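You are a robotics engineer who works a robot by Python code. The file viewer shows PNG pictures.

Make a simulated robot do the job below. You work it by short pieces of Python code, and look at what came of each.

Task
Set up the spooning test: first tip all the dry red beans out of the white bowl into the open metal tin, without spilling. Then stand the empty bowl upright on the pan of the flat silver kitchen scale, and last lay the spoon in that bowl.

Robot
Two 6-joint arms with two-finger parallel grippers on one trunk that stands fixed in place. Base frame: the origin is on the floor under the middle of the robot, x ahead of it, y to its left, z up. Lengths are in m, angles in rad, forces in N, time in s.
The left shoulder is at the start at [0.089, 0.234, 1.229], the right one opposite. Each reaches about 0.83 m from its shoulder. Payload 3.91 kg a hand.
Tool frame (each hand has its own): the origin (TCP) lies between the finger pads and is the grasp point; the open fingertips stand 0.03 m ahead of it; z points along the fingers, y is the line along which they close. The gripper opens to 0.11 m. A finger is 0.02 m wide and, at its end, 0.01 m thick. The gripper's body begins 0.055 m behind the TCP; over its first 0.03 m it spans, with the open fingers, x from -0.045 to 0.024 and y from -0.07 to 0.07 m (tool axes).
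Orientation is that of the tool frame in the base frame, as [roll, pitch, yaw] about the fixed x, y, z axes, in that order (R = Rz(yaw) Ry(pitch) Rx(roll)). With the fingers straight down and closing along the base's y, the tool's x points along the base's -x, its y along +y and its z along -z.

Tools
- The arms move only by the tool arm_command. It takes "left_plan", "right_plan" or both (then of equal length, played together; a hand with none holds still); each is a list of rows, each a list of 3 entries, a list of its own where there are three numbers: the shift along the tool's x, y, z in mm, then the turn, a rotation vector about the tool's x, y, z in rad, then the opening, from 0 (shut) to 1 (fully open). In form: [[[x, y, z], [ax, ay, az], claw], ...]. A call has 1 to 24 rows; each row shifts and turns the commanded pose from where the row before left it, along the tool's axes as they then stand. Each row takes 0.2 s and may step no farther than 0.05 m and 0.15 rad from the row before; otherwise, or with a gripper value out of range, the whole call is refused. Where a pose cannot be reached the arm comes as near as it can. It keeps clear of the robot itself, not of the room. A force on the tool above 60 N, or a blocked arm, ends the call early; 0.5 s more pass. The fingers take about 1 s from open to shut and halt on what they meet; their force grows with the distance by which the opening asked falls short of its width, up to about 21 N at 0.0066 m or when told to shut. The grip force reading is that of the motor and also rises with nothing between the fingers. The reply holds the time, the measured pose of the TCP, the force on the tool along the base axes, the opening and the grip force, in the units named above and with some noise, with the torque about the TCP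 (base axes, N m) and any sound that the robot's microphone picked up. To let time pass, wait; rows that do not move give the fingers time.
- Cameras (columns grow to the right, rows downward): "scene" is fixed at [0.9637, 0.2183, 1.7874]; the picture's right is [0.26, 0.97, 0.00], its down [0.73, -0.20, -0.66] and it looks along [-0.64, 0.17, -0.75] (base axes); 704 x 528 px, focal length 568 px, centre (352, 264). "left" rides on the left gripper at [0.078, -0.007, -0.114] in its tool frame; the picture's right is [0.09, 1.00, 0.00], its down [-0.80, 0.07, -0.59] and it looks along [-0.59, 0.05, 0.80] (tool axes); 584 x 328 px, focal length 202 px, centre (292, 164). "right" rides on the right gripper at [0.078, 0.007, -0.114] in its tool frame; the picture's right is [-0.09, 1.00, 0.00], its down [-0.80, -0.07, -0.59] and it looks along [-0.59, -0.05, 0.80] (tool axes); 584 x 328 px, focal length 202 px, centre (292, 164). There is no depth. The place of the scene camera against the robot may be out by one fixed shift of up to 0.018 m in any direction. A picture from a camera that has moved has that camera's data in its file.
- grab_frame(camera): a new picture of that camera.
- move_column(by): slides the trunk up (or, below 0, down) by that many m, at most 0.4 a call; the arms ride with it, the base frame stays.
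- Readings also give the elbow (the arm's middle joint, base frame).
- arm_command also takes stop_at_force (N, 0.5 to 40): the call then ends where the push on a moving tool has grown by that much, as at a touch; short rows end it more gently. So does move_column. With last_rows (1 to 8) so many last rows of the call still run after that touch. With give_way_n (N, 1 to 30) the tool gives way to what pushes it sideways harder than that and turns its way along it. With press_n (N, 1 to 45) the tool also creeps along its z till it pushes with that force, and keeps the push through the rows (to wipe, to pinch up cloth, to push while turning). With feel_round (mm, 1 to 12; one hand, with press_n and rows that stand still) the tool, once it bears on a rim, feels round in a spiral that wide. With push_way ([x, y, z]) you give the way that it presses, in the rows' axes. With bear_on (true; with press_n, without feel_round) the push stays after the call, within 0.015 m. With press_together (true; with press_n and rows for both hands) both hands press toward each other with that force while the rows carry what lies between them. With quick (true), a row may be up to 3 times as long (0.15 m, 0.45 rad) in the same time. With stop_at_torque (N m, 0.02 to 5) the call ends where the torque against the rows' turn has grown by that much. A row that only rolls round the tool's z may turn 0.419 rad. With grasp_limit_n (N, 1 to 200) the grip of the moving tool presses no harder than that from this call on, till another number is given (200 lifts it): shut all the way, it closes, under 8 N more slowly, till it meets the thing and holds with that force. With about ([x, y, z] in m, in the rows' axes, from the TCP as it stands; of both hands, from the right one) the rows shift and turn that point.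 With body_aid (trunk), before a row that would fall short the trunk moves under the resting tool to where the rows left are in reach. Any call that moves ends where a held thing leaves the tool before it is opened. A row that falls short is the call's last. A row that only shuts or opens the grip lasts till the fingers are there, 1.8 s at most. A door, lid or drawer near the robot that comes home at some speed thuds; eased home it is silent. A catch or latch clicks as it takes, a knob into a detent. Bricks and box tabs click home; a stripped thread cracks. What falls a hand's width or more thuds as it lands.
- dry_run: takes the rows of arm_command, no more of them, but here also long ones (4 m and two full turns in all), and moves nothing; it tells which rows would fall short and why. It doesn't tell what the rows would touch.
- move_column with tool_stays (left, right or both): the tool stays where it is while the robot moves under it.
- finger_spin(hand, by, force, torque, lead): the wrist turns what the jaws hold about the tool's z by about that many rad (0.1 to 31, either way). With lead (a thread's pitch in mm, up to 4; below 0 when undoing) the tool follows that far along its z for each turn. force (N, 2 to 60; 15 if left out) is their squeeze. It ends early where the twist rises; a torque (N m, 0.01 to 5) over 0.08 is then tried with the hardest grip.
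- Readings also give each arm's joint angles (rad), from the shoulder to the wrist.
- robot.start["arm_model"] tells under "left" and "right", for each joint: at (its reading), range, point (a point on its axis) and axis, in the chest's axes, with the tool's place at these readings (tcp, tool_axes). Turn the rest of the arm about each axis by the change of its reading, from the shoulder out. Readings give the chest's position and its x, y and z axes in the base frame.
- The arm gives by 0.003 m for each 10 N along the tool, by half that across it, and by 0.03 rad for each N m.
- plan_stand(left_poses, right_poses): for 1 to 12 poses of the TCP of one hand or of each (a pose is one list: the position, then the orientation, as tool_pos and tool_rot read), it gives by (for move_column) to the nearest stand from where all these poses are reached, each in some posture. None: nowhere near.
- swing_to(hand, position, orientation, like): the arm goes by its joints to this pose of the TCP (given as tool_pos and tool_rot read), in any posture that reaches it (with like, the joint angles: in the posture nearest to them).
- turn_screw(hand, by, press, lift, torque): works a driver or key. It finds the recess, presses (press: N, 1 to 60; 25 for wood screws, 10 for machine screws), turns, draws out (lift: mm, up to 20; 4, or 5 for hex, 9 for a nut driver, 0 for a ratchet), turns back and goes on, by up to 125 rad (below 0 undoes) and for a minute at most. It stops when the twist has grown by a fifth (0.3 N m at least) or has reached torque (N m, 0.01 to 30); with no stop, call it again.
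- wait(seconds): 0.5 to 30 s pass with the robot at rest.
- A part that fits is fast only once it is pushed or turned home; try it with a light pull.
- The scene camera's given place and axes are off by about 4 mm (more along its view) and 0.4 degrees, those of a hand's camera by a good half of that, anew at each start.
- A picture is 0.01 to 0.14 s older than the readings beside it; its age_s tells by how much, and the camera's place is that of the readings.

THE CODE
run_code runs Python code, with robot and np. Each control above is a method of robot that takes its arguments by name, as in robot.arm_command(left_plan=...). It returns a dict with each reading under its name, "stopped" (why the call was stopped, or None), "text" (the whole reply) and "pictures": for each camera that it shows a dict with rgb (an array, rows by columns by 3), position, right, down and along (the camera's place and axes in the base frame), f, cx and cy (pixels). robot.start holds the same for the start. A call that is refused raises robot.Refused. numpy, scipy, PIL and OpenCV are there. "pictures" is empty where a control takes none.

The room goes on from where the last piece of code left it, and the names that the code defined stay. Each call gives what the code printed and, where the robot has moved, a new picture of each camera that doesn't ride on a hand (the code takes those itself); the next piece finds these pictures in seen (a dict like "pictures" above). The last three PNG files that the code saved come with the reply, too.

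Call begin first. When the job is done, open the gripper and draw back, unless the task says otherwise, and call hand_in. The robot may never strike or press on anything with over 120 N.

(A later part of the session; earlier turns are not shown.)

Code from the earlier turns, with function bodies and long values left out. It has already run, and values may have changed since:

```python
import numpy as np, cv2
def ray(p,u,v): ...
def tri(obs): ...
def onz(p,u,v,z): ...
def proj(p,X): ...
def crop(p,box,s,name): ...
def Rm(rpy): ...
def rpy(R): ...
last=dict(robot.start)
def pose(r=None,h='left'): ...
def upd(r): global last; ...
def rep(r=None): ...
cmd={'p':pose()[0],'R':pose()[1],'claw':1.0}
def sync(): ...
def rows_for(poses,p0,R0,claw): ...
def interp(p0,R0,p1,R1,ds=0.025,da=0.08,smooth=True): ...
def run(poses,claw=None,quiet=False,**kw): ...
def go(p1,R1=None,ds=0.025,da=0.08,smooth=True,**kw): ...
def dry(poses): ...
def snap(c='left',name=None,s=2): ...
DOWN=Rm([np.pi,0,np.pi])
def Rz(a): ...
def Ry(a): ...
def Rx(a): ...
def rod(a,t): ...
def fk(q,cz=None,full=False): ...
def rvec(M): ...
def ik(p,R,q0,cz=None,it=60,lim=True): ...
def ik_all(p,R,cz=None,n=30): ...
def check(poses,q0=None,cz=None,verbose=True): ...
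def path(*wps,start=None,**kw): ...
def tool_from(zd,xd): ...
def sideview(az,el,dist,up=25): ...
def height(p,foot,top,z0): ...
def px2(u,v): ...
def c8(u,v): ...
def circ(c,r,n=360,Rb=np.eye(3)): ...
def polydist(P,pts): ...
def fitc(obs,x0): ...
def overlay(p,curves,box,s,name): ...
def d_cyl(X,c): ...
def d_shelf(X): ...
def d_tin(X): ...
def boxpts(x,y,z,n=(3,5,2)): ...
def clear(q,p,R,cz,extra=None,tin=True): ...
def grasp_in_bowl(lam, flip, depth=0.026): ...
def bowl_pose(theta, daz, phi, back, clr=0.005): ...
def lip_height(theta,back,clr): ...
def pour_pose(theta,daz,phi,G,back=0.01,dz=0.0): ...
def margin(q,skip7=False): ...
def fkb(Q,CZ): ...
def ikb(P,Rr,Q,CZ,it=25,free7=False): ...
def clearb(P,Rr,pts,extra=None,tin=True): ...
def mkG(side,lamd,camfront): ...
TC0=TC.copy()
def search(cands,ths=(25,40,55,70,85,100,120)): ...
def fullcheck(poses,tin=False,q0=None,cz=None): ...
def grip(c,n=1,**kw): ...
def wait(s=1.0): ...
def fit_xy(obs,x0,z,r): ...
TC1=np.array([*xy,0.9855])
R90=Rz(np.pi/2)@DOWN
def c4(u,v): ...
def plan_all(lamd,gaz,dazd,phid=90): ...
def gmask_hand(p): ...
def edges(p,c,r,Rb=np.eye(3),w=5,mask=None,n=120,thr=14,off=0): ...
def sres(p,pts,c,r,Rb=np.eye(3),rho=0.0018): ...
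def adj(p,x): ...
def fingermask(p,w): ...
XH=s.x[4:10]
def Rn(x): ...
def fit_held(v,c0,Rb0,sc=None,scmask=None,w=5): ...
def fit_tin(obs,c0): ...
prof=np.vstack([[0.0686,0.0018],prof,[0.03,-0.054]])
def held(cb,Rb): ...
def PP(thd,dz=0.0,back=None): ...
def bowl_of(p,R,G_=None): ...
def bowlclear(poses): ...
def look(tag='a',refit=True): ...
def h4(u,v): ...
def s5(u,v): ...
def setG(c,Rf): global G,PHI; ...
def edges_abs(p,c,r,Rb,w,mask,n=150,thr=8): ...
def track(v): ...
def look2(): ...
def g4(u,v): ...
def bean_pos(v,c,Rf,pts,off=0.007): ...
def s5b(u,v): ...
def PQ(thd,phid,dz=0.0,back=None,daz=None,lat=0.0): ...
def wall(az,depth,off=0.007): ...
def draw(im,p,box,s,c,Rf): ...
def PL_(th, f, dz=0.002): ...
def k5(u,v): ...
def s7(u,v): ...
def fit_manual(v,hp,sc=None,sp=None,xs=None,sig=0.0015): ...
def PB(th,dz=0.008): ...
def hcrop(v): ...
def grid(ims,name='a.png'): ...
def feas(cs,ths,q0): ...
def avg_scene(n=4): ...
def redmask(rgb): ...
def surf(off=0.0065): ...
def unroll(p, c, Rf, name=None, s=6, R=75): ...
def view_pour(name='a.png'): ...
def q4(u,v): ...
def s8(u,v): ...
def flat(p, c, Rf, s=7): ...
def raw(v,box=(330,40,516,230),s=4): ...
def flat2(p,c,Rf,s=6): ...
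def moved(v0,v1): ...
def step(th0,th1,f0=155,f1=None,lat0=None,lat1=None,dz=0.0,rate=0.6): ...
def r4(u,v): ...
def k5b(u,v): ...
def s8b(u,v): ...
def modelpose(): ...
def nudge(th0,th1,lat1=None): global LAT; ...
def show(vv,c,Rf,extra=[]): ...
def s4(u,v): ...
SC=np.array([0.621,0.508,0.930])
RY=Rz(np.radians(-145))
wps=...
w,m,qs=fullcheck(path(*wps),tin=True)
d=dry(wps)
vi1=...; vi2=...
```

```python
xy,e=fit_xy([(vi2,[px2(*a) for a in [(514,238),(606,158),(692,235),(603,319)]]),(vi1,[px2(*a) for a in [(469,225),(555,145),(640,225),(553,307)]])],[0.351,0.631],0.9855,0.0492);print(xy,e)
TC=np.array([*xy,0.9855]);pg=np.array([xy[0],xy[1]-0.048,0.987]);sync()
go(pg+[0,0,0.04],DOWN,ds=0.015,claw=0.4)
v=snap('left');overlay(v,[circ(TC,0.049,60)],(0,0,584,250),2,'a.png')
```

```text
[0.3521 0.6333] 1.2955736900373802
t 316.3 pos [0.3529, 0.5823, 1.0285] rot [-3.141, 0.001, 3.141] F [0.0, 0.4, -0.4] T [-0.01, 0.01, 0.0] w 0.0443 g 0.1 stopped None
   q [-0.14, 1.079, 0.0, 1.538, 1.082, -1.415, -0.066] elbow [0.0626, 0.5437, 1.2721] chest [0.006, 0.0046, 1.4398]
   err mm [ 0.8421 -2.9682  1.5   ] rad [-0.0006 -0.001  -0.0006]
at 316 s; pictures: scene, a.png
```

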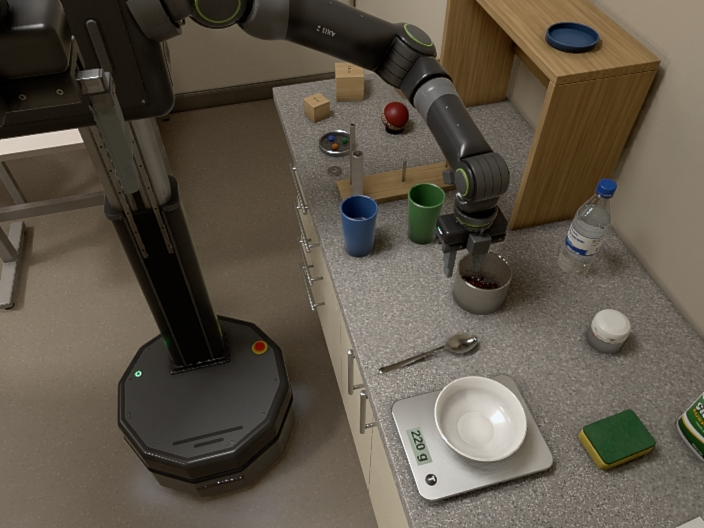

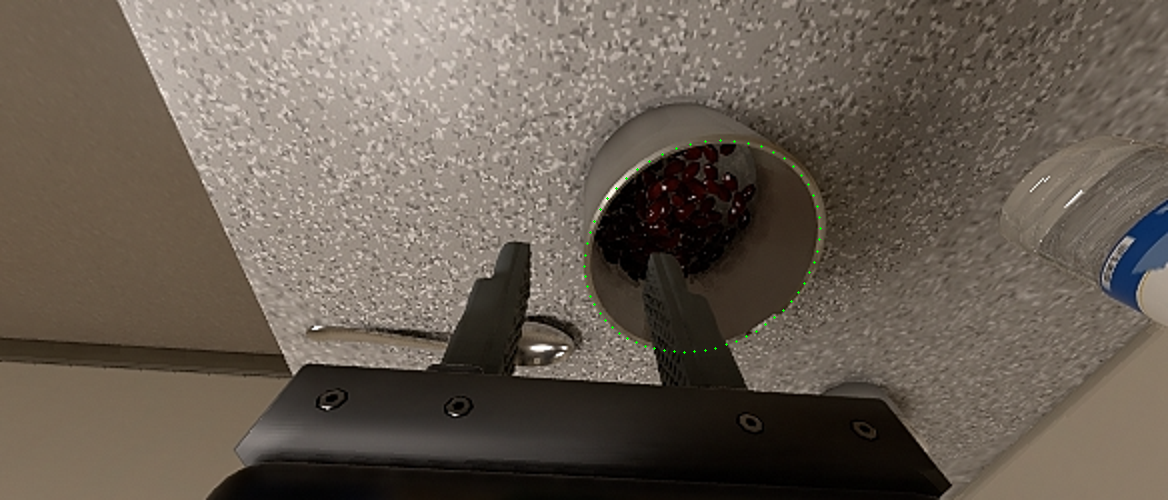

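```python
sync();pg=np.array([0.352,0.584,0.987])
r=go(pg,DOWN,ds=0.01,stop_at_force=4)
v=snap('left');overlay(v,[circ(TC,0.049,60)],(0,0,584,250),2,'a.png')
if not r['stopped']:
    grip(0.1);grip(0.0)
    if 0.002<last['left_width']<0.008:
        go(pg+[0,0,0.014],DOWN,ds=0.004);wait(0.6)
snap('left','b.png')
```

```text
t 318.5 pos [0.3526, 0.5863, 0.9844] rot [-3.141, 0.001, 3.141] F [0.2, 0.4, 0.5] T [0.05, -0.05, 0.01] w 0.0443 g 0.1 stopped None
   q [-0.11, 0.972, 0.0, 1.429, 0.99, -1.381, -0.147] elbow [0.0682, 0.5262, 1.2437] chest [0.0059, 0.0046, 1.4398]
   err mm [ 0.6  2.3 -2.6] rad [-0.0006 -0.001  -0.0006]
t 319.3 pos [0.3524, 0.5858, 0.9841] rot [-3.14, 0.0, 3.14] F [0.4, -0.2, -0.2] T [-0.04, -0.02, 0.02] w 0.0114 g 0.0 stopped None
   q [-0.11, 0.972, 0.0, 1.429, 0.99, -1.382, -0.147] elbow [0.0682, 0.5262, 1.2437] chest [0.0059, 0.0046, 1.4398]
t 320.1 pos [0.3505, 0.5857, 0.9851] rot [-3.14, 0.0, 3.14] F [-1.6, 0.0, 0.6] T [0.09, 0.03, -0.02] w 0.0048 g 20.6 stopped None
   q [-0.108, 0.97, 0.0, 1.428, 0.988, -1.382, -0.148] elbow [0.0722, 0.5235, 1.24] chest [0.006, 0.0046, 1.4398]
t 322.1 pos [0.3513, 0.5878, 1.0005] rot [3.14, 0.001, -3.142] F [-0.6, 0.5, -1.1] T [-0.07, 0.01, -0.04] w 0.0049 g 21.3 stopped None
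   q [-0.122, 1.009, 0.0, 1.468, 1.021, -1.393, -0.12] elbow [0.0651, 0.5306, 1.2538] chest [0.006, 0.0049, 1.4398]
   err mm [-0.7  3.8 -0.5] rad [ 0.0016 -0.001  -0.0004]
t 322.7 pos [0.3515, 0.5877, 1.0004] rot [3.14, 0.001, -3.142] F [0.0, -0.1, -1.6] T [-0.04, -0.05, 0.01] w 0.0049 g 20.9 stopped None
   q [-0.122, 1.009, 0.0, 1.468, 1.019, -1.393, -0.12] elbow [0.0651, 0.5306, 1.2538] chest [0.0061, 0.0049, 1.4398]
at 323 s; pictures: scene, a.png, b.png
```

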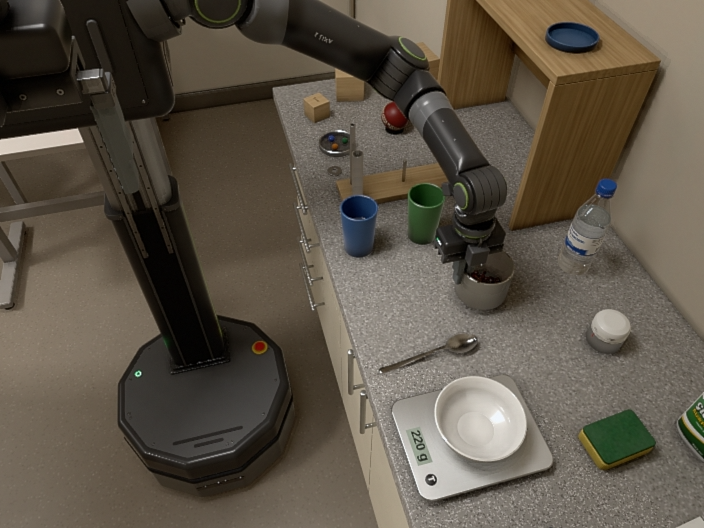

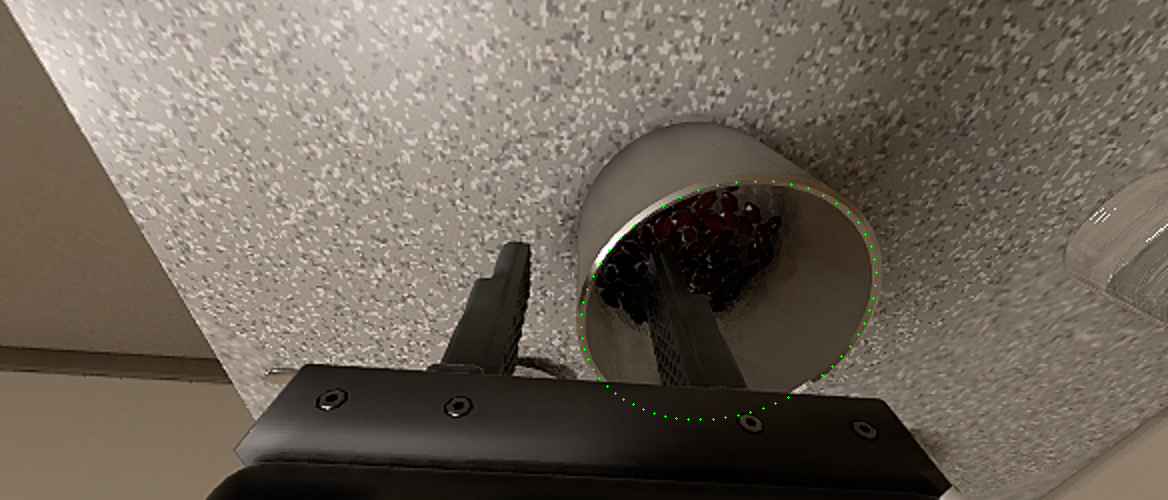

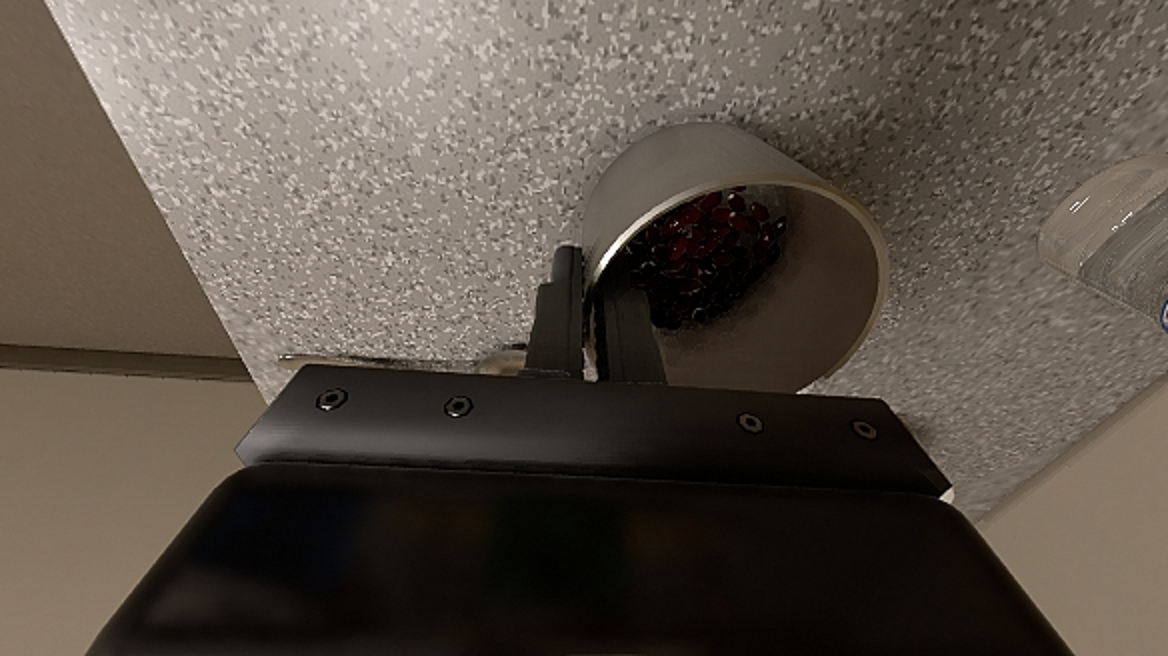

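```python
sync()
pt=np.array([0.282,0.674,0.999])
fullcheck(path((pt,DOWN),(pt+[0,0,-0.016],DOWN),(pt+[0,0,0.07],DOWN)))
go(pt,DOWN,ds=0.012)
r=go(pt+[0,0,-0.02],DOWN,ds=0.002,smooth=False,stop_at_force=3)
wait(0.6)
print('z at touch',last['left_tool_pos'][2])
if last['left_tool_pos'][2]<0.988:
    grip(0.35)
    go(pt+[0,0,0.07],DOWN,ds=0.015)
v=snap('left');overlay(v,[circ([0.282,0.722,0.9855],0.049,60),circ(TC0,0.003,8),circ(TC1,0.003,8)],(0,0,584,250),2,'a.png')
```

```text
check: err 0.0000 margin 0.63 elbow z min 1.255 jump 0.05 end q [-0.39  1.37  0.    1.38  1.46 -1.17 -0.3 ]
   clearance 0.059 shelf at 7 / 16
t 325.8 pos [0.2821, 0.6711, 0.9964] rot [3.142, 0.001, -3.142] F [-0.3, -0.5, -1.4] T [-0.09, 0.04, -0.01] w 0.0049 g 20.9 stopped None
   q [-0.284, 1.157, 0.0, 1.281, 1.257, -1.189, -0.36] elbow [0.0339, 0.557, 1.3024] chest [0.0055, 0.005, 1.439]
   err mm [ 0.1 -2.9 -2.6] rad [-0.0004 -0.001  -0.0004]
STOPPED stopped in row 10 (left hand): the force on the tool changed by as much as was asked; the commanded pose now lies on the row's line, as far along as the tool got
t 328.2 pos [0.2808, 0.6716, 0.9841] rot [3.14, 0.001, -3.142] F [0.4, 0.7, -1.3] T [-0.05, 0.02, 0.02] w 0.0049 g 20.6 stopped stopped in row 10 (left hand): the force on the tool changed by as much as was asked; the commanded pose now lies on the row's line, as far along as the tool got
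   q [-0.264, 1.124, 0.0, 1.248, 1.229, -1.187, -0.382] elbow [0.0375, 0.5518, 1.2898] chest [0.0057, 0.0051, 1.439]
   err mm [0. 0. 0.] rad [0. 0. 0.]
t 328.8 pos [0.2805, 0.6717, 0.9852] rot [3.14, 0.001, -3.142] F [-0.1, 1.4, -2.1] T [-0.08, 0.05, -0.03] w 0.0049 g 21.5 stopped None
   q [-0.264, 1.124, 0.0, 1.244, 1.23, -1.187, -0.386] elbow [0.0375, 0.5518, 1.2898] chest [0.0057, 0.005, 1.439]
z at touch 0.9852
t 329.8 pos [0.2803, 0.6712, 0.9847] rot [3.142, -0.001, -3.142] F [-0.3, -1.0, 0.5] T [0.0, 0.01, 0.01] w 0.0389 g 0.0 stopped None
   q [-0.262, 1.122, 0.0, 1.241, 1.229, -1.189, -0.387] elbow [0.0376, 0.5487, 1.2905] chest [0.0056, 0.0046, 1.439]
t 331.9 pos [0.2832, 0.6748, 1.0689] rot [3.142, -0.001, -3.142] F [0.2, -0.2, 0.1] T [0.0, -0.01, 0.01] w 0.0389 g 0.0 stopped None
   q [-0.426, 1.398, 0.0, 1.417, 1.485, -1.138, -0.278] elbow [0.0325, 0.576, 1.3855] chest [0.0056, 0.0046, 1.439]
   err mm [ 1.2  0.8 -0.1] rad [-0.0004  0.001  -0.0004]
at 332 s; pictures: scene, a.png
```

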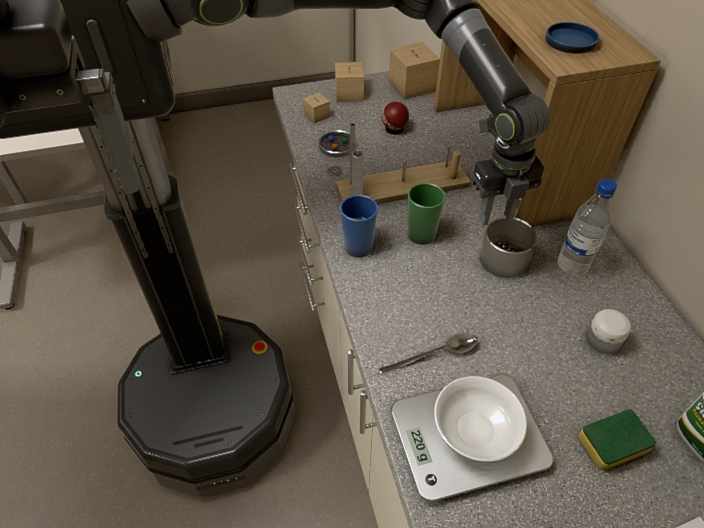

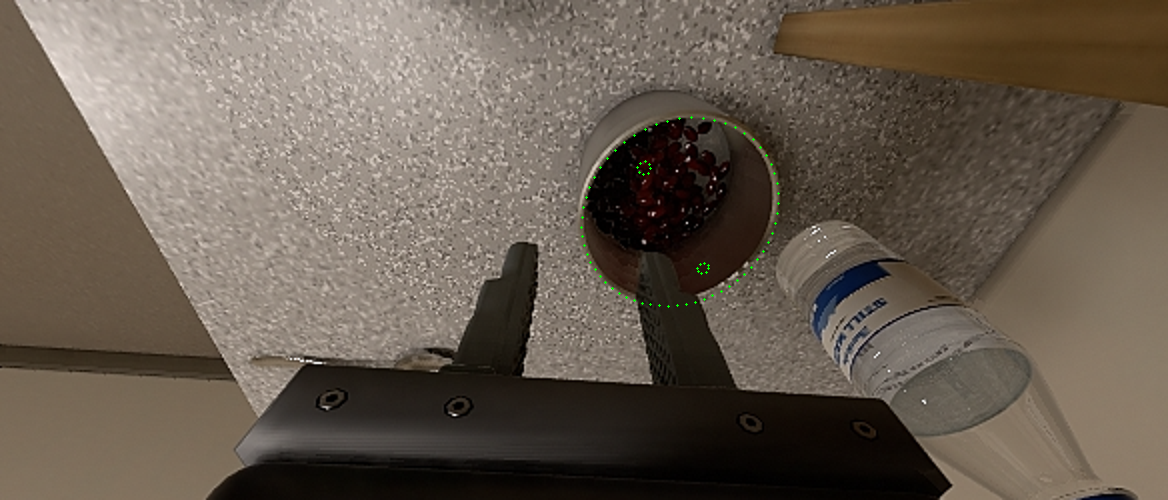

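```python
Rs=Ry(-0.45)@DOWN
wps=[(np.array([0.36,0.56,1.06]),DOWN),(np.array([0.44,0.49,0.99]),Rs),(np.array([0.458,0.47,1.0]),R90),(np.array([0.455,0.53,1.0]),R90)]
print(Rs[:,2])
w,m,qs=fullcheck(path(*wps),tin=False);d=dry(wps)
if w<1e-3 and 'every row' in d['text']:
    run(path(*wps[:2]),claw=1.0);vs1=snap('left');crop(vs1,(130,60,470,200),4,'a.png')
    go(*wps[2]);vs2=snap('left');crop(vs2,(200,0,400,200),5,'b.png')
    go(*wps[3]);vs3=snap('left');crop(vs3,(200,0,400,200),5,'c.png')
```

```text
[ 0.435   0.     -0.9004]
check: err 0.0000 margin 0.33 elbow z min 1.172 jump 0.07 end q [ 0.22  0.77  0.    1.29  0.76 -1.58  1.43]
   clearance 0.056 peg at 22 / 52
every row is in reach
t 335.9 pos [0.4406, 0.489, 0.9905] rot [-3.139, 0.443, -3.138] F [0.3, 0.0, -0.5] T [-0.01, 0.0, 0.03] w 0.11 g 0.1 stopped None
   q [-0.106, 0.784, 0.0, 1.66, 0.759, -1.082, 0.044] elbow [0.0647, 0.4798, 1.1918] chest [0.0055, 0.0046, 1.4398]
   err mm [ 0.6 -1.   0.5] rad [-0.0024  0.007   0.0025]
t 342.5 pos [0.4602, 0.4699, 1.0016] rot [3.141, 0.002, -1.57] F [0.3, -0.7, 0.0] T [0.0, -0.01, 0.01] w 0.11 g 0.0 stopped None
   q [0.194, 0.675, 0.0, 1.48, 0.668, -1.682, 1.564] elbow [0.1629, 0.4489, 1.1768] chest [0.0074, 0.0039, 1.4401]
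   err mm [ 2.2 -0.1  1.6] rad [0.002  0.0006 0.0008]
t 343.8 pos [0.4551, 0.5294, 0.9996] rot [3.139, -0.001, -1.57] F [0.4, -0.2, 0.1] T [-0.02, -0.01, -0.01] w 0.11 g 0.1 stopped None
   q [0.202, 0.78, 0.0, 1.33, 0.766, -1.592, 1.454] elbow [0.1635, 0.479, 1.1999] chest [0.0059, 0.0043, 1.4385]
   err mm [ 0.1 -0.6 -0.4] rad [-0.001   0.0026  0.0008]
at 344 s; pictures: scene, a.png, b.png, c.png
```

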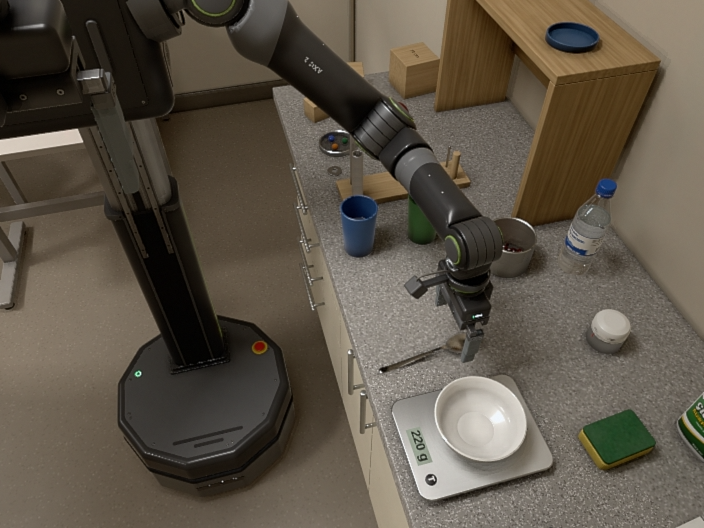

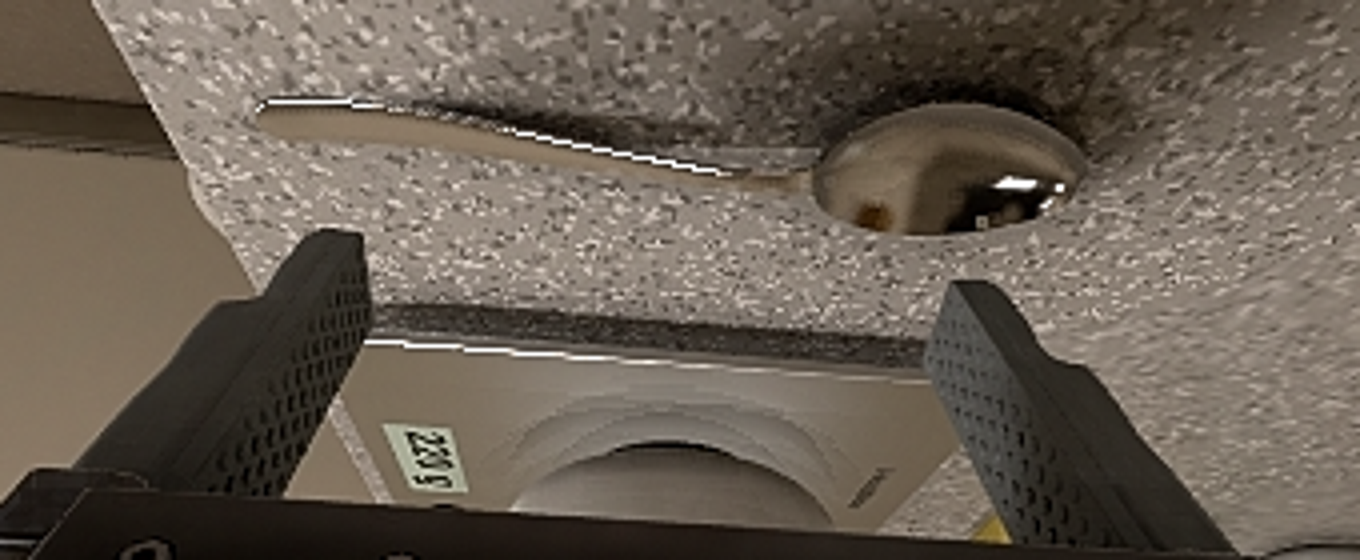

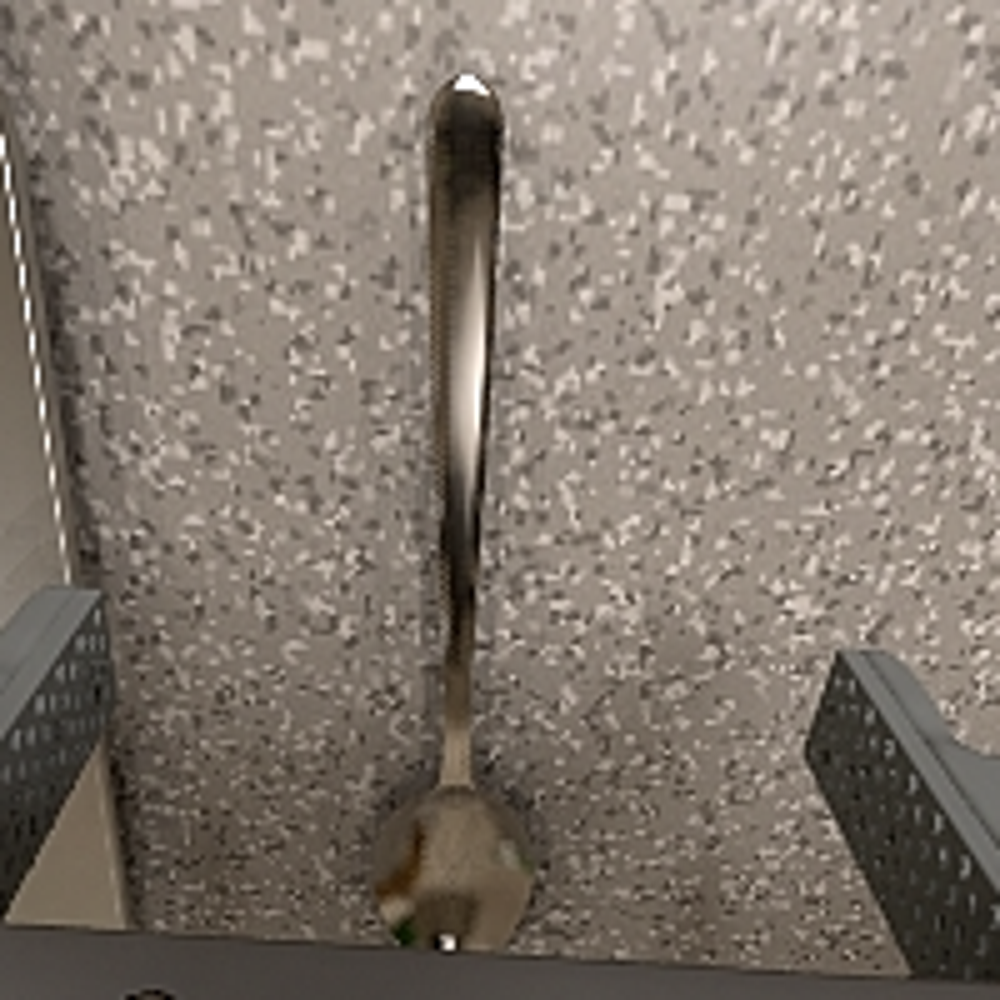

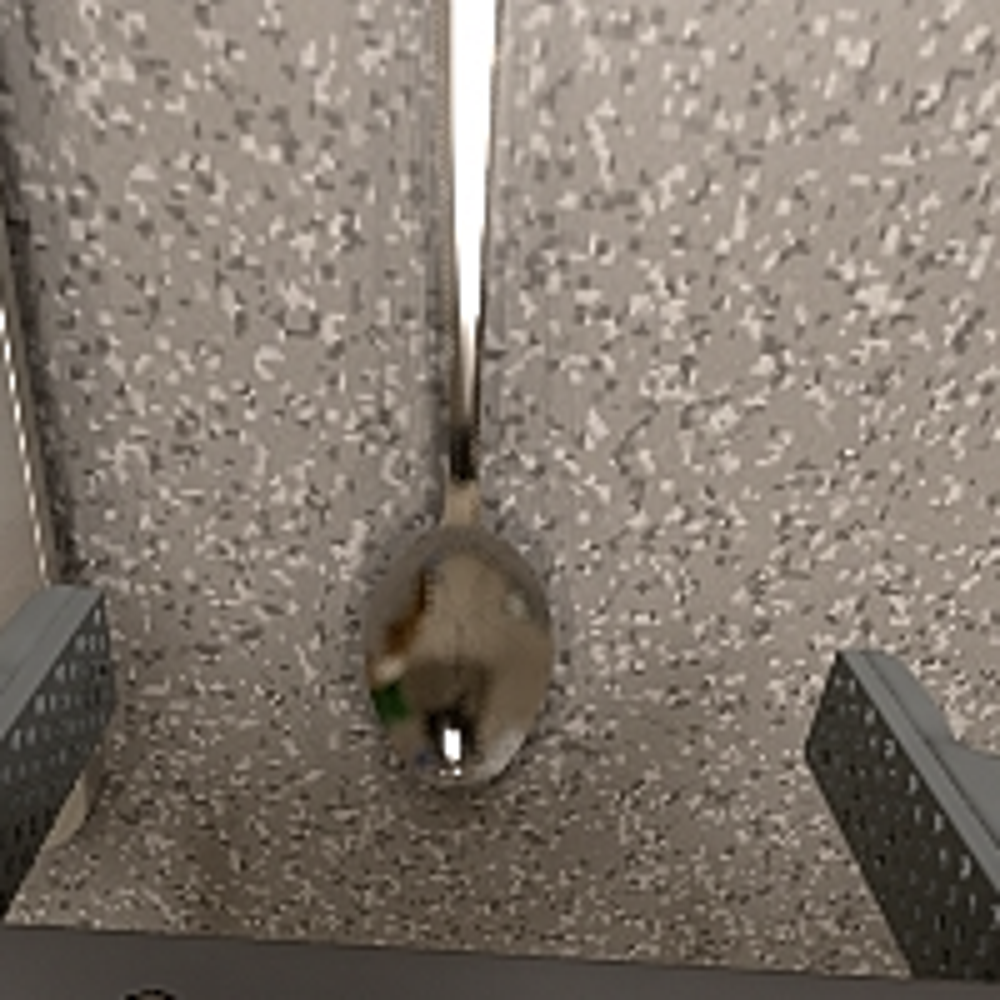

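```python
import inspect
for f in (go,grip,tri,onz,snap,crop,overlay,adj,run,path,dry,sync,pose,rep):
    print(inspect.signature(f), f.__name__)
def c2(o,s,u,v): return (o[0]+u/s, o[1]+v/s)
for cal in (False,True):
    A=[adj(p,XH) if cal else p for p in (vs1,vs2,vs3)]
    print('cal',cal)
    print('end',tri([(A[0],*c2((130,60),4,257,115)),(A[1],*c2((200,0),5,467,74))]))
    print('junc',tri([(A[0],*c2((130,60),4,812,183)),(A[1],*c2((200,0),5,455,786)),(A[2],*c2((200,0),5,462,527))]))
    print('tip',tri([(A[0],*c2((130,60),4,1088,170)),(A[2],*c2((200,0),5,453,788))]))
print(pose())
p=snap('left','a.png')
s=snap('scene','b.png')
```

```text
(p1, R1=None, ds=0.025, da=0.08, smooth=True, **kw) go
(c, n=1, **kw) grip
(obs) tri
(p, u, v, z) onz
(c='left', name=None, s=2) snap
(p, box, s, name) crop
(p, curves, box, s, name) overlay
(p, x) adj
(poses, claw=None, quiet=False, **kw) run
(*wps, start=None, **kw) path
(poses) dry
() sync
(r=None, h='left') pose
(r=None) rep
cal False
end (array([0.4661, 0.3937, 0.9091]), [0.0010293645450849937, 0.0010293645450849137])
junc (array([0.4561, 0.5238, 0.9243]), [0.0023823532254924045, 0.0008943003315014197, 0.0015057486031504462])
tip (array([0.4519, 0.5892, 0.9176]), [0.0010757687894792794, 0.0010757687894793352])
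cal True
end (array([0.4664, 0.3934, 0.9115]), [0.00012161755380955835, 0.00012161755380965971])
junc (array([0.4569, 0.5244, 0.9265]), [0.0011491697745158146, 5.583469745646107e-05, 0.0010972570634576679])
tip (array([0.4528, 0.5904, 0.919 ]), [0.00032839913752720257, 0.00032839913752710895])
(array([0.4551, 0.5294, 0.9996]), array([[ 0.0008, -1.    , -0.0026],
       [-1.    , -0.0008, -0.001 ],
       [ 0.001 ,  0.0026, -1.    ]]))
at 344 s; pictures: a.png, b.png
```

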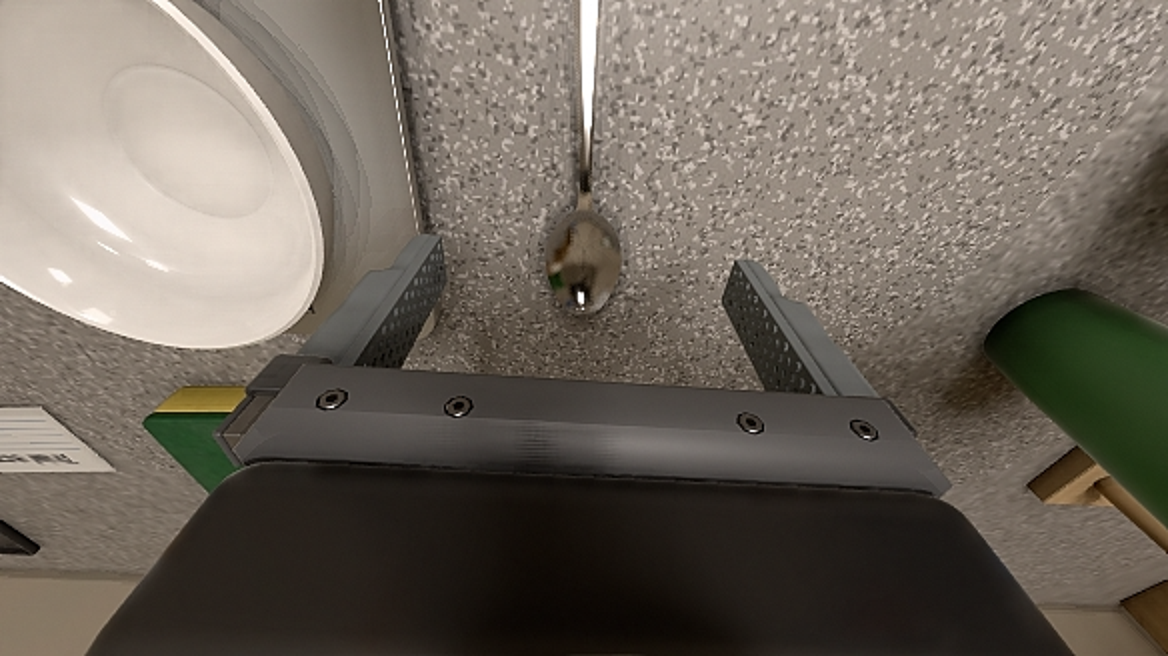

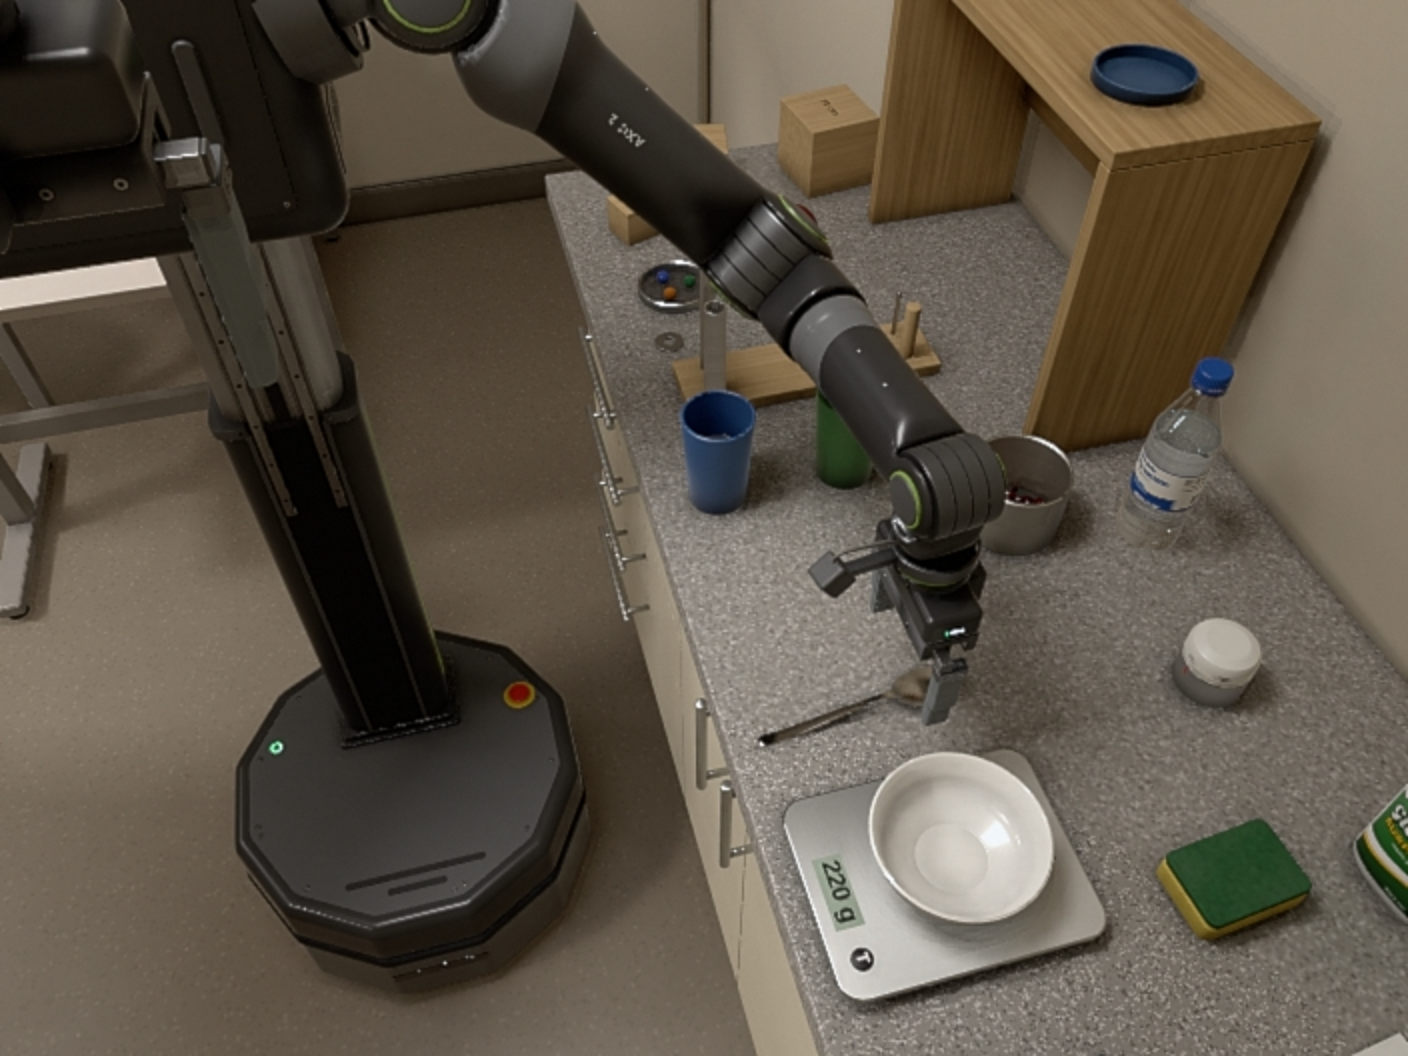

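```python
print(prof)
crop(vs1,(130,60,430,160),4,'a.png')
crop(vs2,(200,0,380,200),5,'b.png')
print(vs1['position'],vs1['along'])
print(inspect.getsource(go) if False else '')
print(cmd)
```

```text
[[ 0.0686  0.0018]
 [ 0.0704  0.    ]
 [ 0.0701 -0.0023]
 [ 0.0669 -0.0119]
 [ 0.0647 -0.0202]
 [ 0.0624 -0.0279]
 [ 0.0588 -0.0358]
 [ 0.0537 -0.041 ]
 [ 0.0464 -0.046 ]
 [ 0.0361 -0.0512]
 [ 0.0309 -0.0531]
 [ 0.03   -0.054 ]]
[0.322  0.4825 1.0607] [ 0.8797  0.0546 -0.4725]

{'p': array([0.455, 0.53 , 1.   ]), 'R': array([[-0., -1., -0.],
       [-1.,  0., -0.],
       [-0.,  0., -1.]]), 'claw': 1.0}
at 344 s; pictures: a.png, b.png
```

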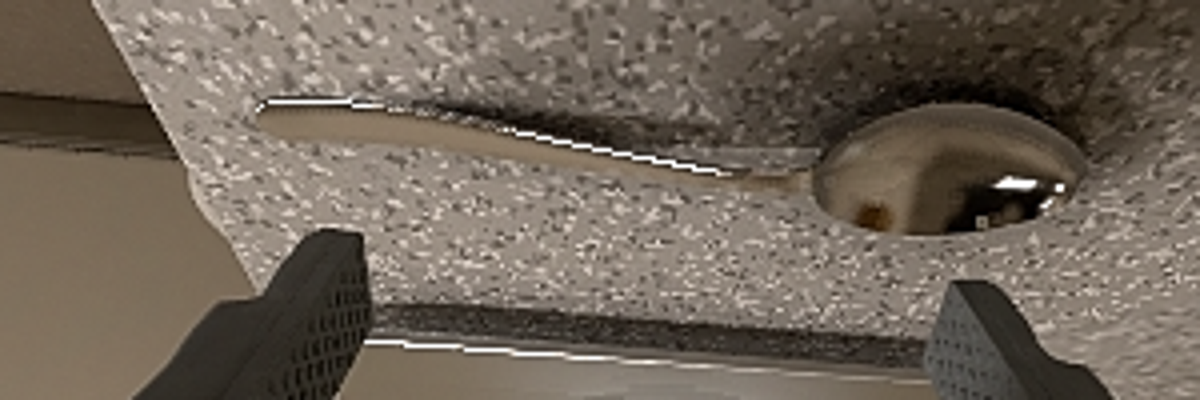

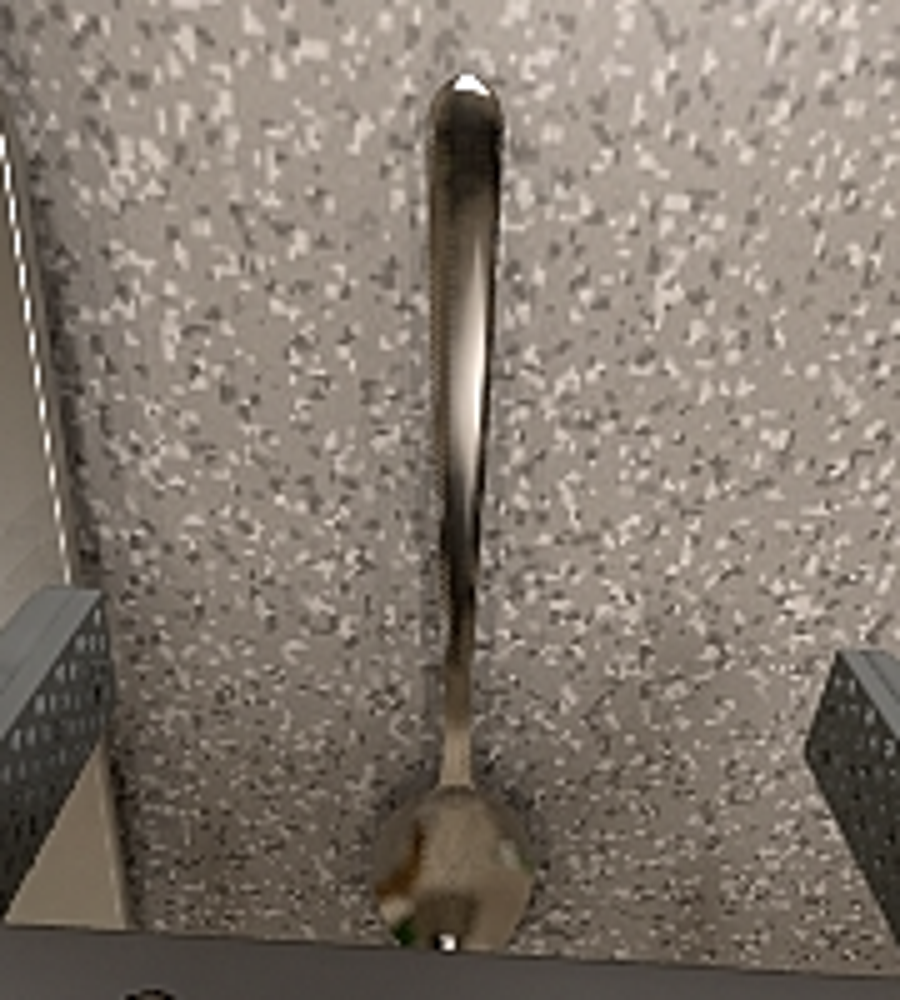

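```python
def ray(p,u,v):
    d=np.array(p['along'])+np.array(p['right'])*(u-p['cx'])/p['f']+np.array(p['down'])*(v-p['cy'])/p['f']
    return np.array(p['position']),d/np.linalg.norm(d)
for cal in (False,True):
    A=[adj(p,XH) if cal else p for p in (vs1,vs2,vs3)]
    # vertical plane from top views
    pts=[onz(A[1],*c2((200,0),5,u,v),z) for u,v,z in [(467,74,0.910),(465,300,0.912),(461,540,0.920),(457,700,0.925),(455,786,0.925)]]
    pts+= [onz(A[2],*c2((200,0),5,u,v),z) for u,v,z in [(470,50,0.914),(465,350,0.922),(462,527,0.925),(453,788,0.919)]]
    pts=np.array(pts); print(pts)
    k=np.polyfit(pts[:,1],pts[:,0],1); print('line',k,np.degrees(np.arctan(k[0])))
    for u,v in [(257,115),(300,121),(350,124),(400,128),(450,134),(500,141),(560,152),(620,162),(680,173),(740,181),(780,184),(812,183),(1088,170)]:
        o,d=ray(A[0],*c2((130,60),4,u,v))
        t=(k[0]*o[1]+k[1]-o[0])/(d[0]-k[0]*d[1]); print((u,v),o+t*d)
    for (u1,u2,v,z) in [(432,502,130,0.910),(432,497,300,0.912),(436,488,450,0.916),(443,478,560,0.92),(446,470,700,0.925)]:
        a=onz(A[1],*c2((200,0),5,u1,v),z); b=onz(A[1],*c2((200,0),5,u2,v),z); print('y',a[1].round(3),'w',np.linalg.norm(a-b).round(4))
```

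```text
[[0.4655 0.3928 0.91  ]
 [0.4628 0.4254 0.912 ]
 [0.4597 0.4668 0.92  ]
 [0.4575 0.5001 0.925 ]
 [0.456  0.5223 0.925 ]
 [0.4612 0.4491 0.914 ]
 [0.4582 0.4912 0.922 ]
 [0.4559 0.522  0.925 ]
 [0.4521 0.5869 0.919 ]]
line [-0.0696  0.4925] -3.981210443292879
(257, 115) [0.4649 0.3956 0.9108]
(300, 121) [0.4642 0.4061 0.9122]
(350, 124) [0.4634 0.418  0.9126]
(400, 128) [0.4625 0.4299 0.9133]
(450, 134) [0.4617 0.4419 0.9147]
(500, 141) [0.4609 0.4538 0.9163]
(560, 152) [0.4599 0.468  0.9191]
(620, 162) [0.4589 0.482  0.9216]
(680, 173) [0.4579 0.4959 0.9243]
(740, 181) [0.457  0.5095 0.9261]
(780, 184) [0.4564 0.5185 0.9265]
(812, 183) [0.4559 0.5258 0.9259]
(1088, 170) [0.4514 0.5897 0.9186]
y 0.401 w 0.0117
y 0.426 w 0.0117
y 0.451 w 0.01
y 0.471 w 0.007
y 0.5 w 0.0051
[[0.4665 0.3935 0.91  ]
 [0.4637 0.4265 0.912 ]
 [0.4606 0.4686 0.92  ]
 [0.4584 0.5026 0.925 ]
 [0.4568 0.5253 0.925 ]
 [0.4622 0.4497 0.914 ]
 [0.4591 0.4924 0.922 ]
 [0.4568 0.5238 0.925 ]
 [0.4529 0.59   0.919 ]]
line [-0.0696  0.4935] -3.9798252944126085
(257, 115) [0.4661 0.3934 0.9117]
(300, 121) [0.4654 0.4041 0.9132]
(350, 124) [0.4645 0.4161 0.9136]
(400, 128) [0.4637 0.4282 0.9143]
(450, 134) [0.4628 0.4403 0.9157]
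(500, 141) [0.462  0.4524 0.9173]
(560, 152) [0.461  0.4668 0.9202]
(620, 162) [0.46   0.481  0.9226]
(680, 173) [0.459  0.495  0.9254]
(740, 181) [0.4581 0.5089 0.9272]
(780, 184) [0.4574 0.518  0.9276]
(812, 183) [0.4569 0.5254 0.927 ]
(1088, 170) [0.4524 0.5903 0.9197]
y 0.402 w 0.0118
y 0.427 w 0.0119
y 0.453 w 0.0101
y 0.473 w 0.0071
y 0.503 w 0.0052
at 344 s; pictures: none, as the robot has not moved
```

```python
RG=Rz(np.radians(4))@Rx(np.radians(8))@R90
TIPG=np.array([0.4622,0.443,0.940])
PG=TIPG-0.03*RG[:,2]
print(PG)
sync(); cmd['claw']=1.0
print(dry([(PG+[0,0,0.03],RG),(PG,RG),(PG-[0,0,0.032],RG)]))
r=go(PG+[0,0,0.03],RG,claw=0.3)
r=go(PG,RG,ds=0.012)
r=wait(0.5)
vg=snap('left','a.png')
print(r['text'] if r else '')
```

```text
[0.4625 0.4388 0.9697]
every row is in reach
{'stopped': None, 'text': 'every row is in reach', 'every row is in reach': '', 'pictures': {}}
t 345.8 pos [0.463, 0.4399, 1.0022] rot [3.14, 0.142, -1.504] F [0.7, -0.5, -0.1] T [-0.03, -0.04, -0.01] w 0.0332 g 0.1 stopped None
   q [0.208, 0.548, 0.0, 1.569, 0.407, -1.782, 1.658] elbow [0.1705, 0.4149, 1.1538] chest [0.0075, 0.0036, 1.4394]
   err mm [0.5088 1.065  2.492 ] rad [ 0.0023  0.0017 -0.0028]
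t 347.1 pos [0.4627, 0.4427, 0.9727] rot [3.14, 0.142, -1.504] F [-0.2, 0.9, 0.8] T [0.01, 0.04, 0.05] w 0.0332 g 0.0 stopped None
   q [0.199, 0.517, 0.0, 1.487, 0.37, -1.698, 1.627] elbow [0.1728, 0.4052, 1.1463] chest [0.0074, 0.0036, 1.4394]
   err mm [0.2088 3.865  2.992 ] rad [ 0.0023  0.0017 -0.0028]
t 347.6 pos [0.463, 0.4426, 0.973] rot [3.14, 0.142, -1.504] F [0.4, -0.8, -0.2] T [0.03, 0.0, 0.01] w 0.0332 g 0.0 stopped None
   q [0.199, 0.517, 0.0, 1.489, 0.37, -1.698, 1.627] elbow [0.1728, 0.4052, 1.1463] chest [0.0074, 0.0036, 1.4394]
time_s: 347.6
left_tool_pos: [0.463, 0.4426, 0.973]
left_tool_rot: [3.14, 0.142, -1.504]
left_ft_force: [0.4, -0.8, -0.2]
left_mean force: [-0.39, 0.12, -0.03]
left_wrist_torque: [0.03, 0.0, 0.01]
left_width: 0.0332
left_grip_force: 0.0
left_joint angles: [0.199, 0.517, 0.0, 1.489, 0.37, -1.698, 1.627]
left_elbow: [0.1728, 0.4052, 1.1463]
right_tool_pos: [0.5986, 0.0817, 1.5364]
right_tool_rot: [-3.14, -0.004, 3.14]
right_ft_force: [-0.4, -0.7, 0.3]
right_mean force: [-0.19, -0.3, -0.1]
right_wrist_torque: [0.03, 0.01, -0.02]
right_width: 0.1098
right_grip_force: 0.0
right_joint angles: [2.136, -0.119, 0.0, 0.049, 0.482, -2.019, 0.562]
right_elbow: [0.3572, -0.0601, 1.6234]
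trunk travel left (down, up): [-0.935, 0.005]
chest position: [0.0074, 0.0036, 1.4394]
chest axes: [[1.0, 0.0, -0.0042], [0.0, 1.0, -0.0023], [0.0042, 0.0023, 1.0]]
at 348 s; pictures: scene, a.png
```

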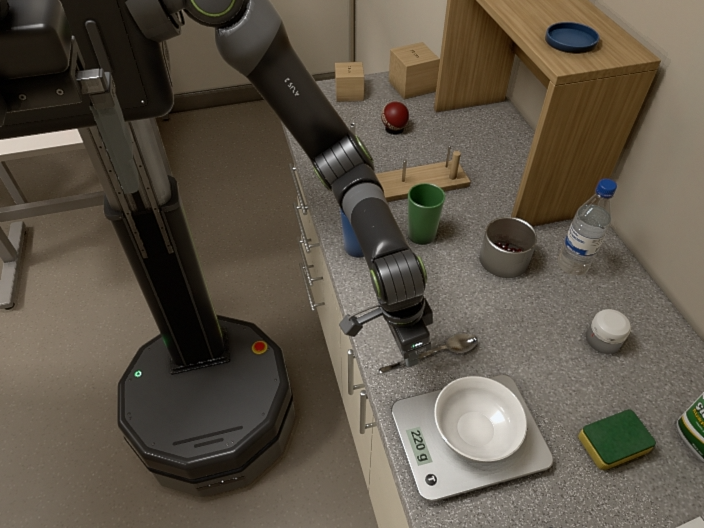

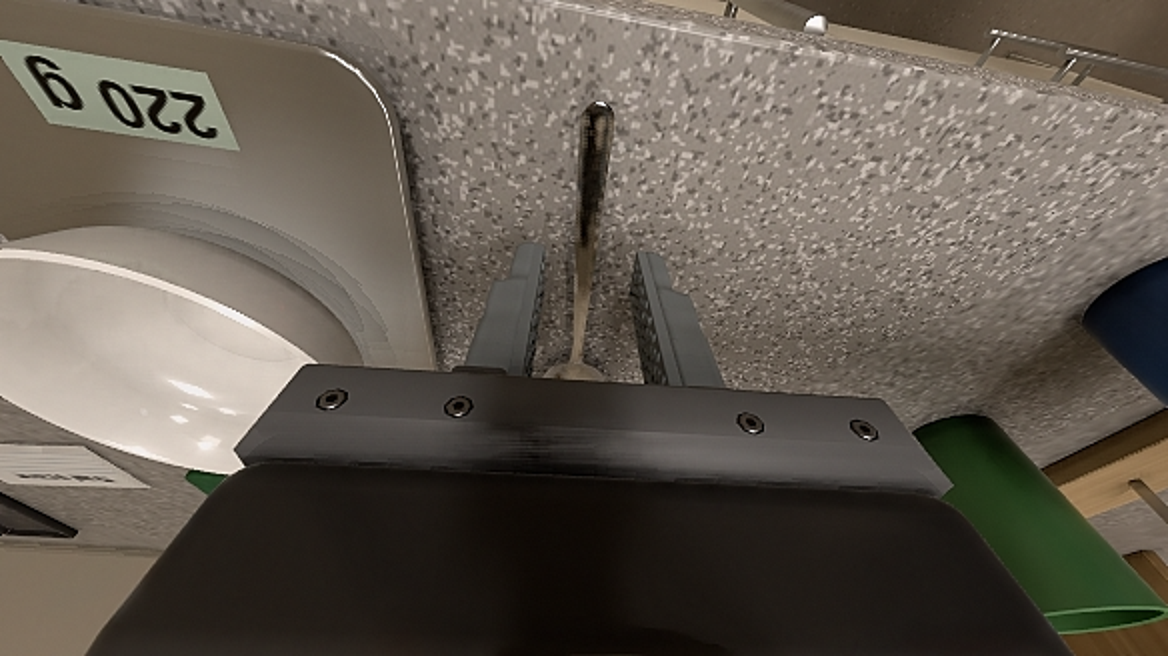

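```python
sync()
p0,R0=pose()
tgt=np.array([0.4622,0.4388,0.950])
r=go(tgt,RG,ds=0.008,stop_at_force=3)
p0,R0=pose(); print('tip',p0+0.03*R0[:,2])
if not r['stopped']:
    r=go(tgt-[0,0,0.018],RG,ds=0.002,smooth=False,stop_at_force=3)
p0,R0=pose(); print('tip',p0+0.03*R0[:,2], 'low corner',p0+0.03*R0[:,2]+0.01*R0[:,0])
r=wait(0.5)
vg=snap('left','a.png')
```

```text
t 349.2 pos [0.4612, 0.434, 0.9495] rot [-3.139, 0.139, -1.499] F [-0.6, 0.0, -0.6] T [0.01, 0.0, -0.01] w 0.0332 g 0.0 stopped None
   q [0.192, 0.478, 0.0, 1.436, 0.333, -1.639, 1.62] elbow [0.1697, 0.3933, 1.1398] chest [0.0075, 0.0035, 1.4394]
   err mm [-1.  -4.8 -0.5] rad [-0.0004 -0.0026  0.0016]
tip [0.461  0.4382 0.9198]
STOPPED stopped in row 7 (left hand): the force on the tool changed by as much as was asked; the commanded pose now lies on the row's line, as far along as the tool got
t 351.0 pos [0.4614, 0.435, 0.9403] rot [-3.139, 0.139, -1.499] F [0.2, -0.6, 0.5] T [-0.02, -0.02, 0.0] w 0.0335 g 0.1 stopped stopped in row 7 (left hand): the force on the tool changed by as much as was asked; the commanded pose now lies on the row's line, as far along as the tool got
   q [0.192, 0.469, 0.0, 1.408, 0.326, -1.614, 1.611] elbow [0.1669, 0.3919, 1.1384] chest [0.0073, 0.0033, 1.4394]
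   err mm [0. 0. 0.] rad [0. 0. 0.]
tip [0.4612 0.4392 0.9106] low corner [0.4619 0.4293 0.9092]
t 351.5 pos [0.4614, 0.4351, 0.9403] rot [-3.139, 0.139, -1.499] F [0.0, -0.3, 0.8] T [-0.04, 0.0, 0.0] w 0.0335 g 0.1 stopped None
   q [0.192, 0.469, 0.0, 1.408, 0.326, -1.614, 1.611] elbow [0.1669, 0.3919, 1.1384] chest [0.0073, 0.0033, 1.4394]
at 352 s; pictures: scene, a.png
```

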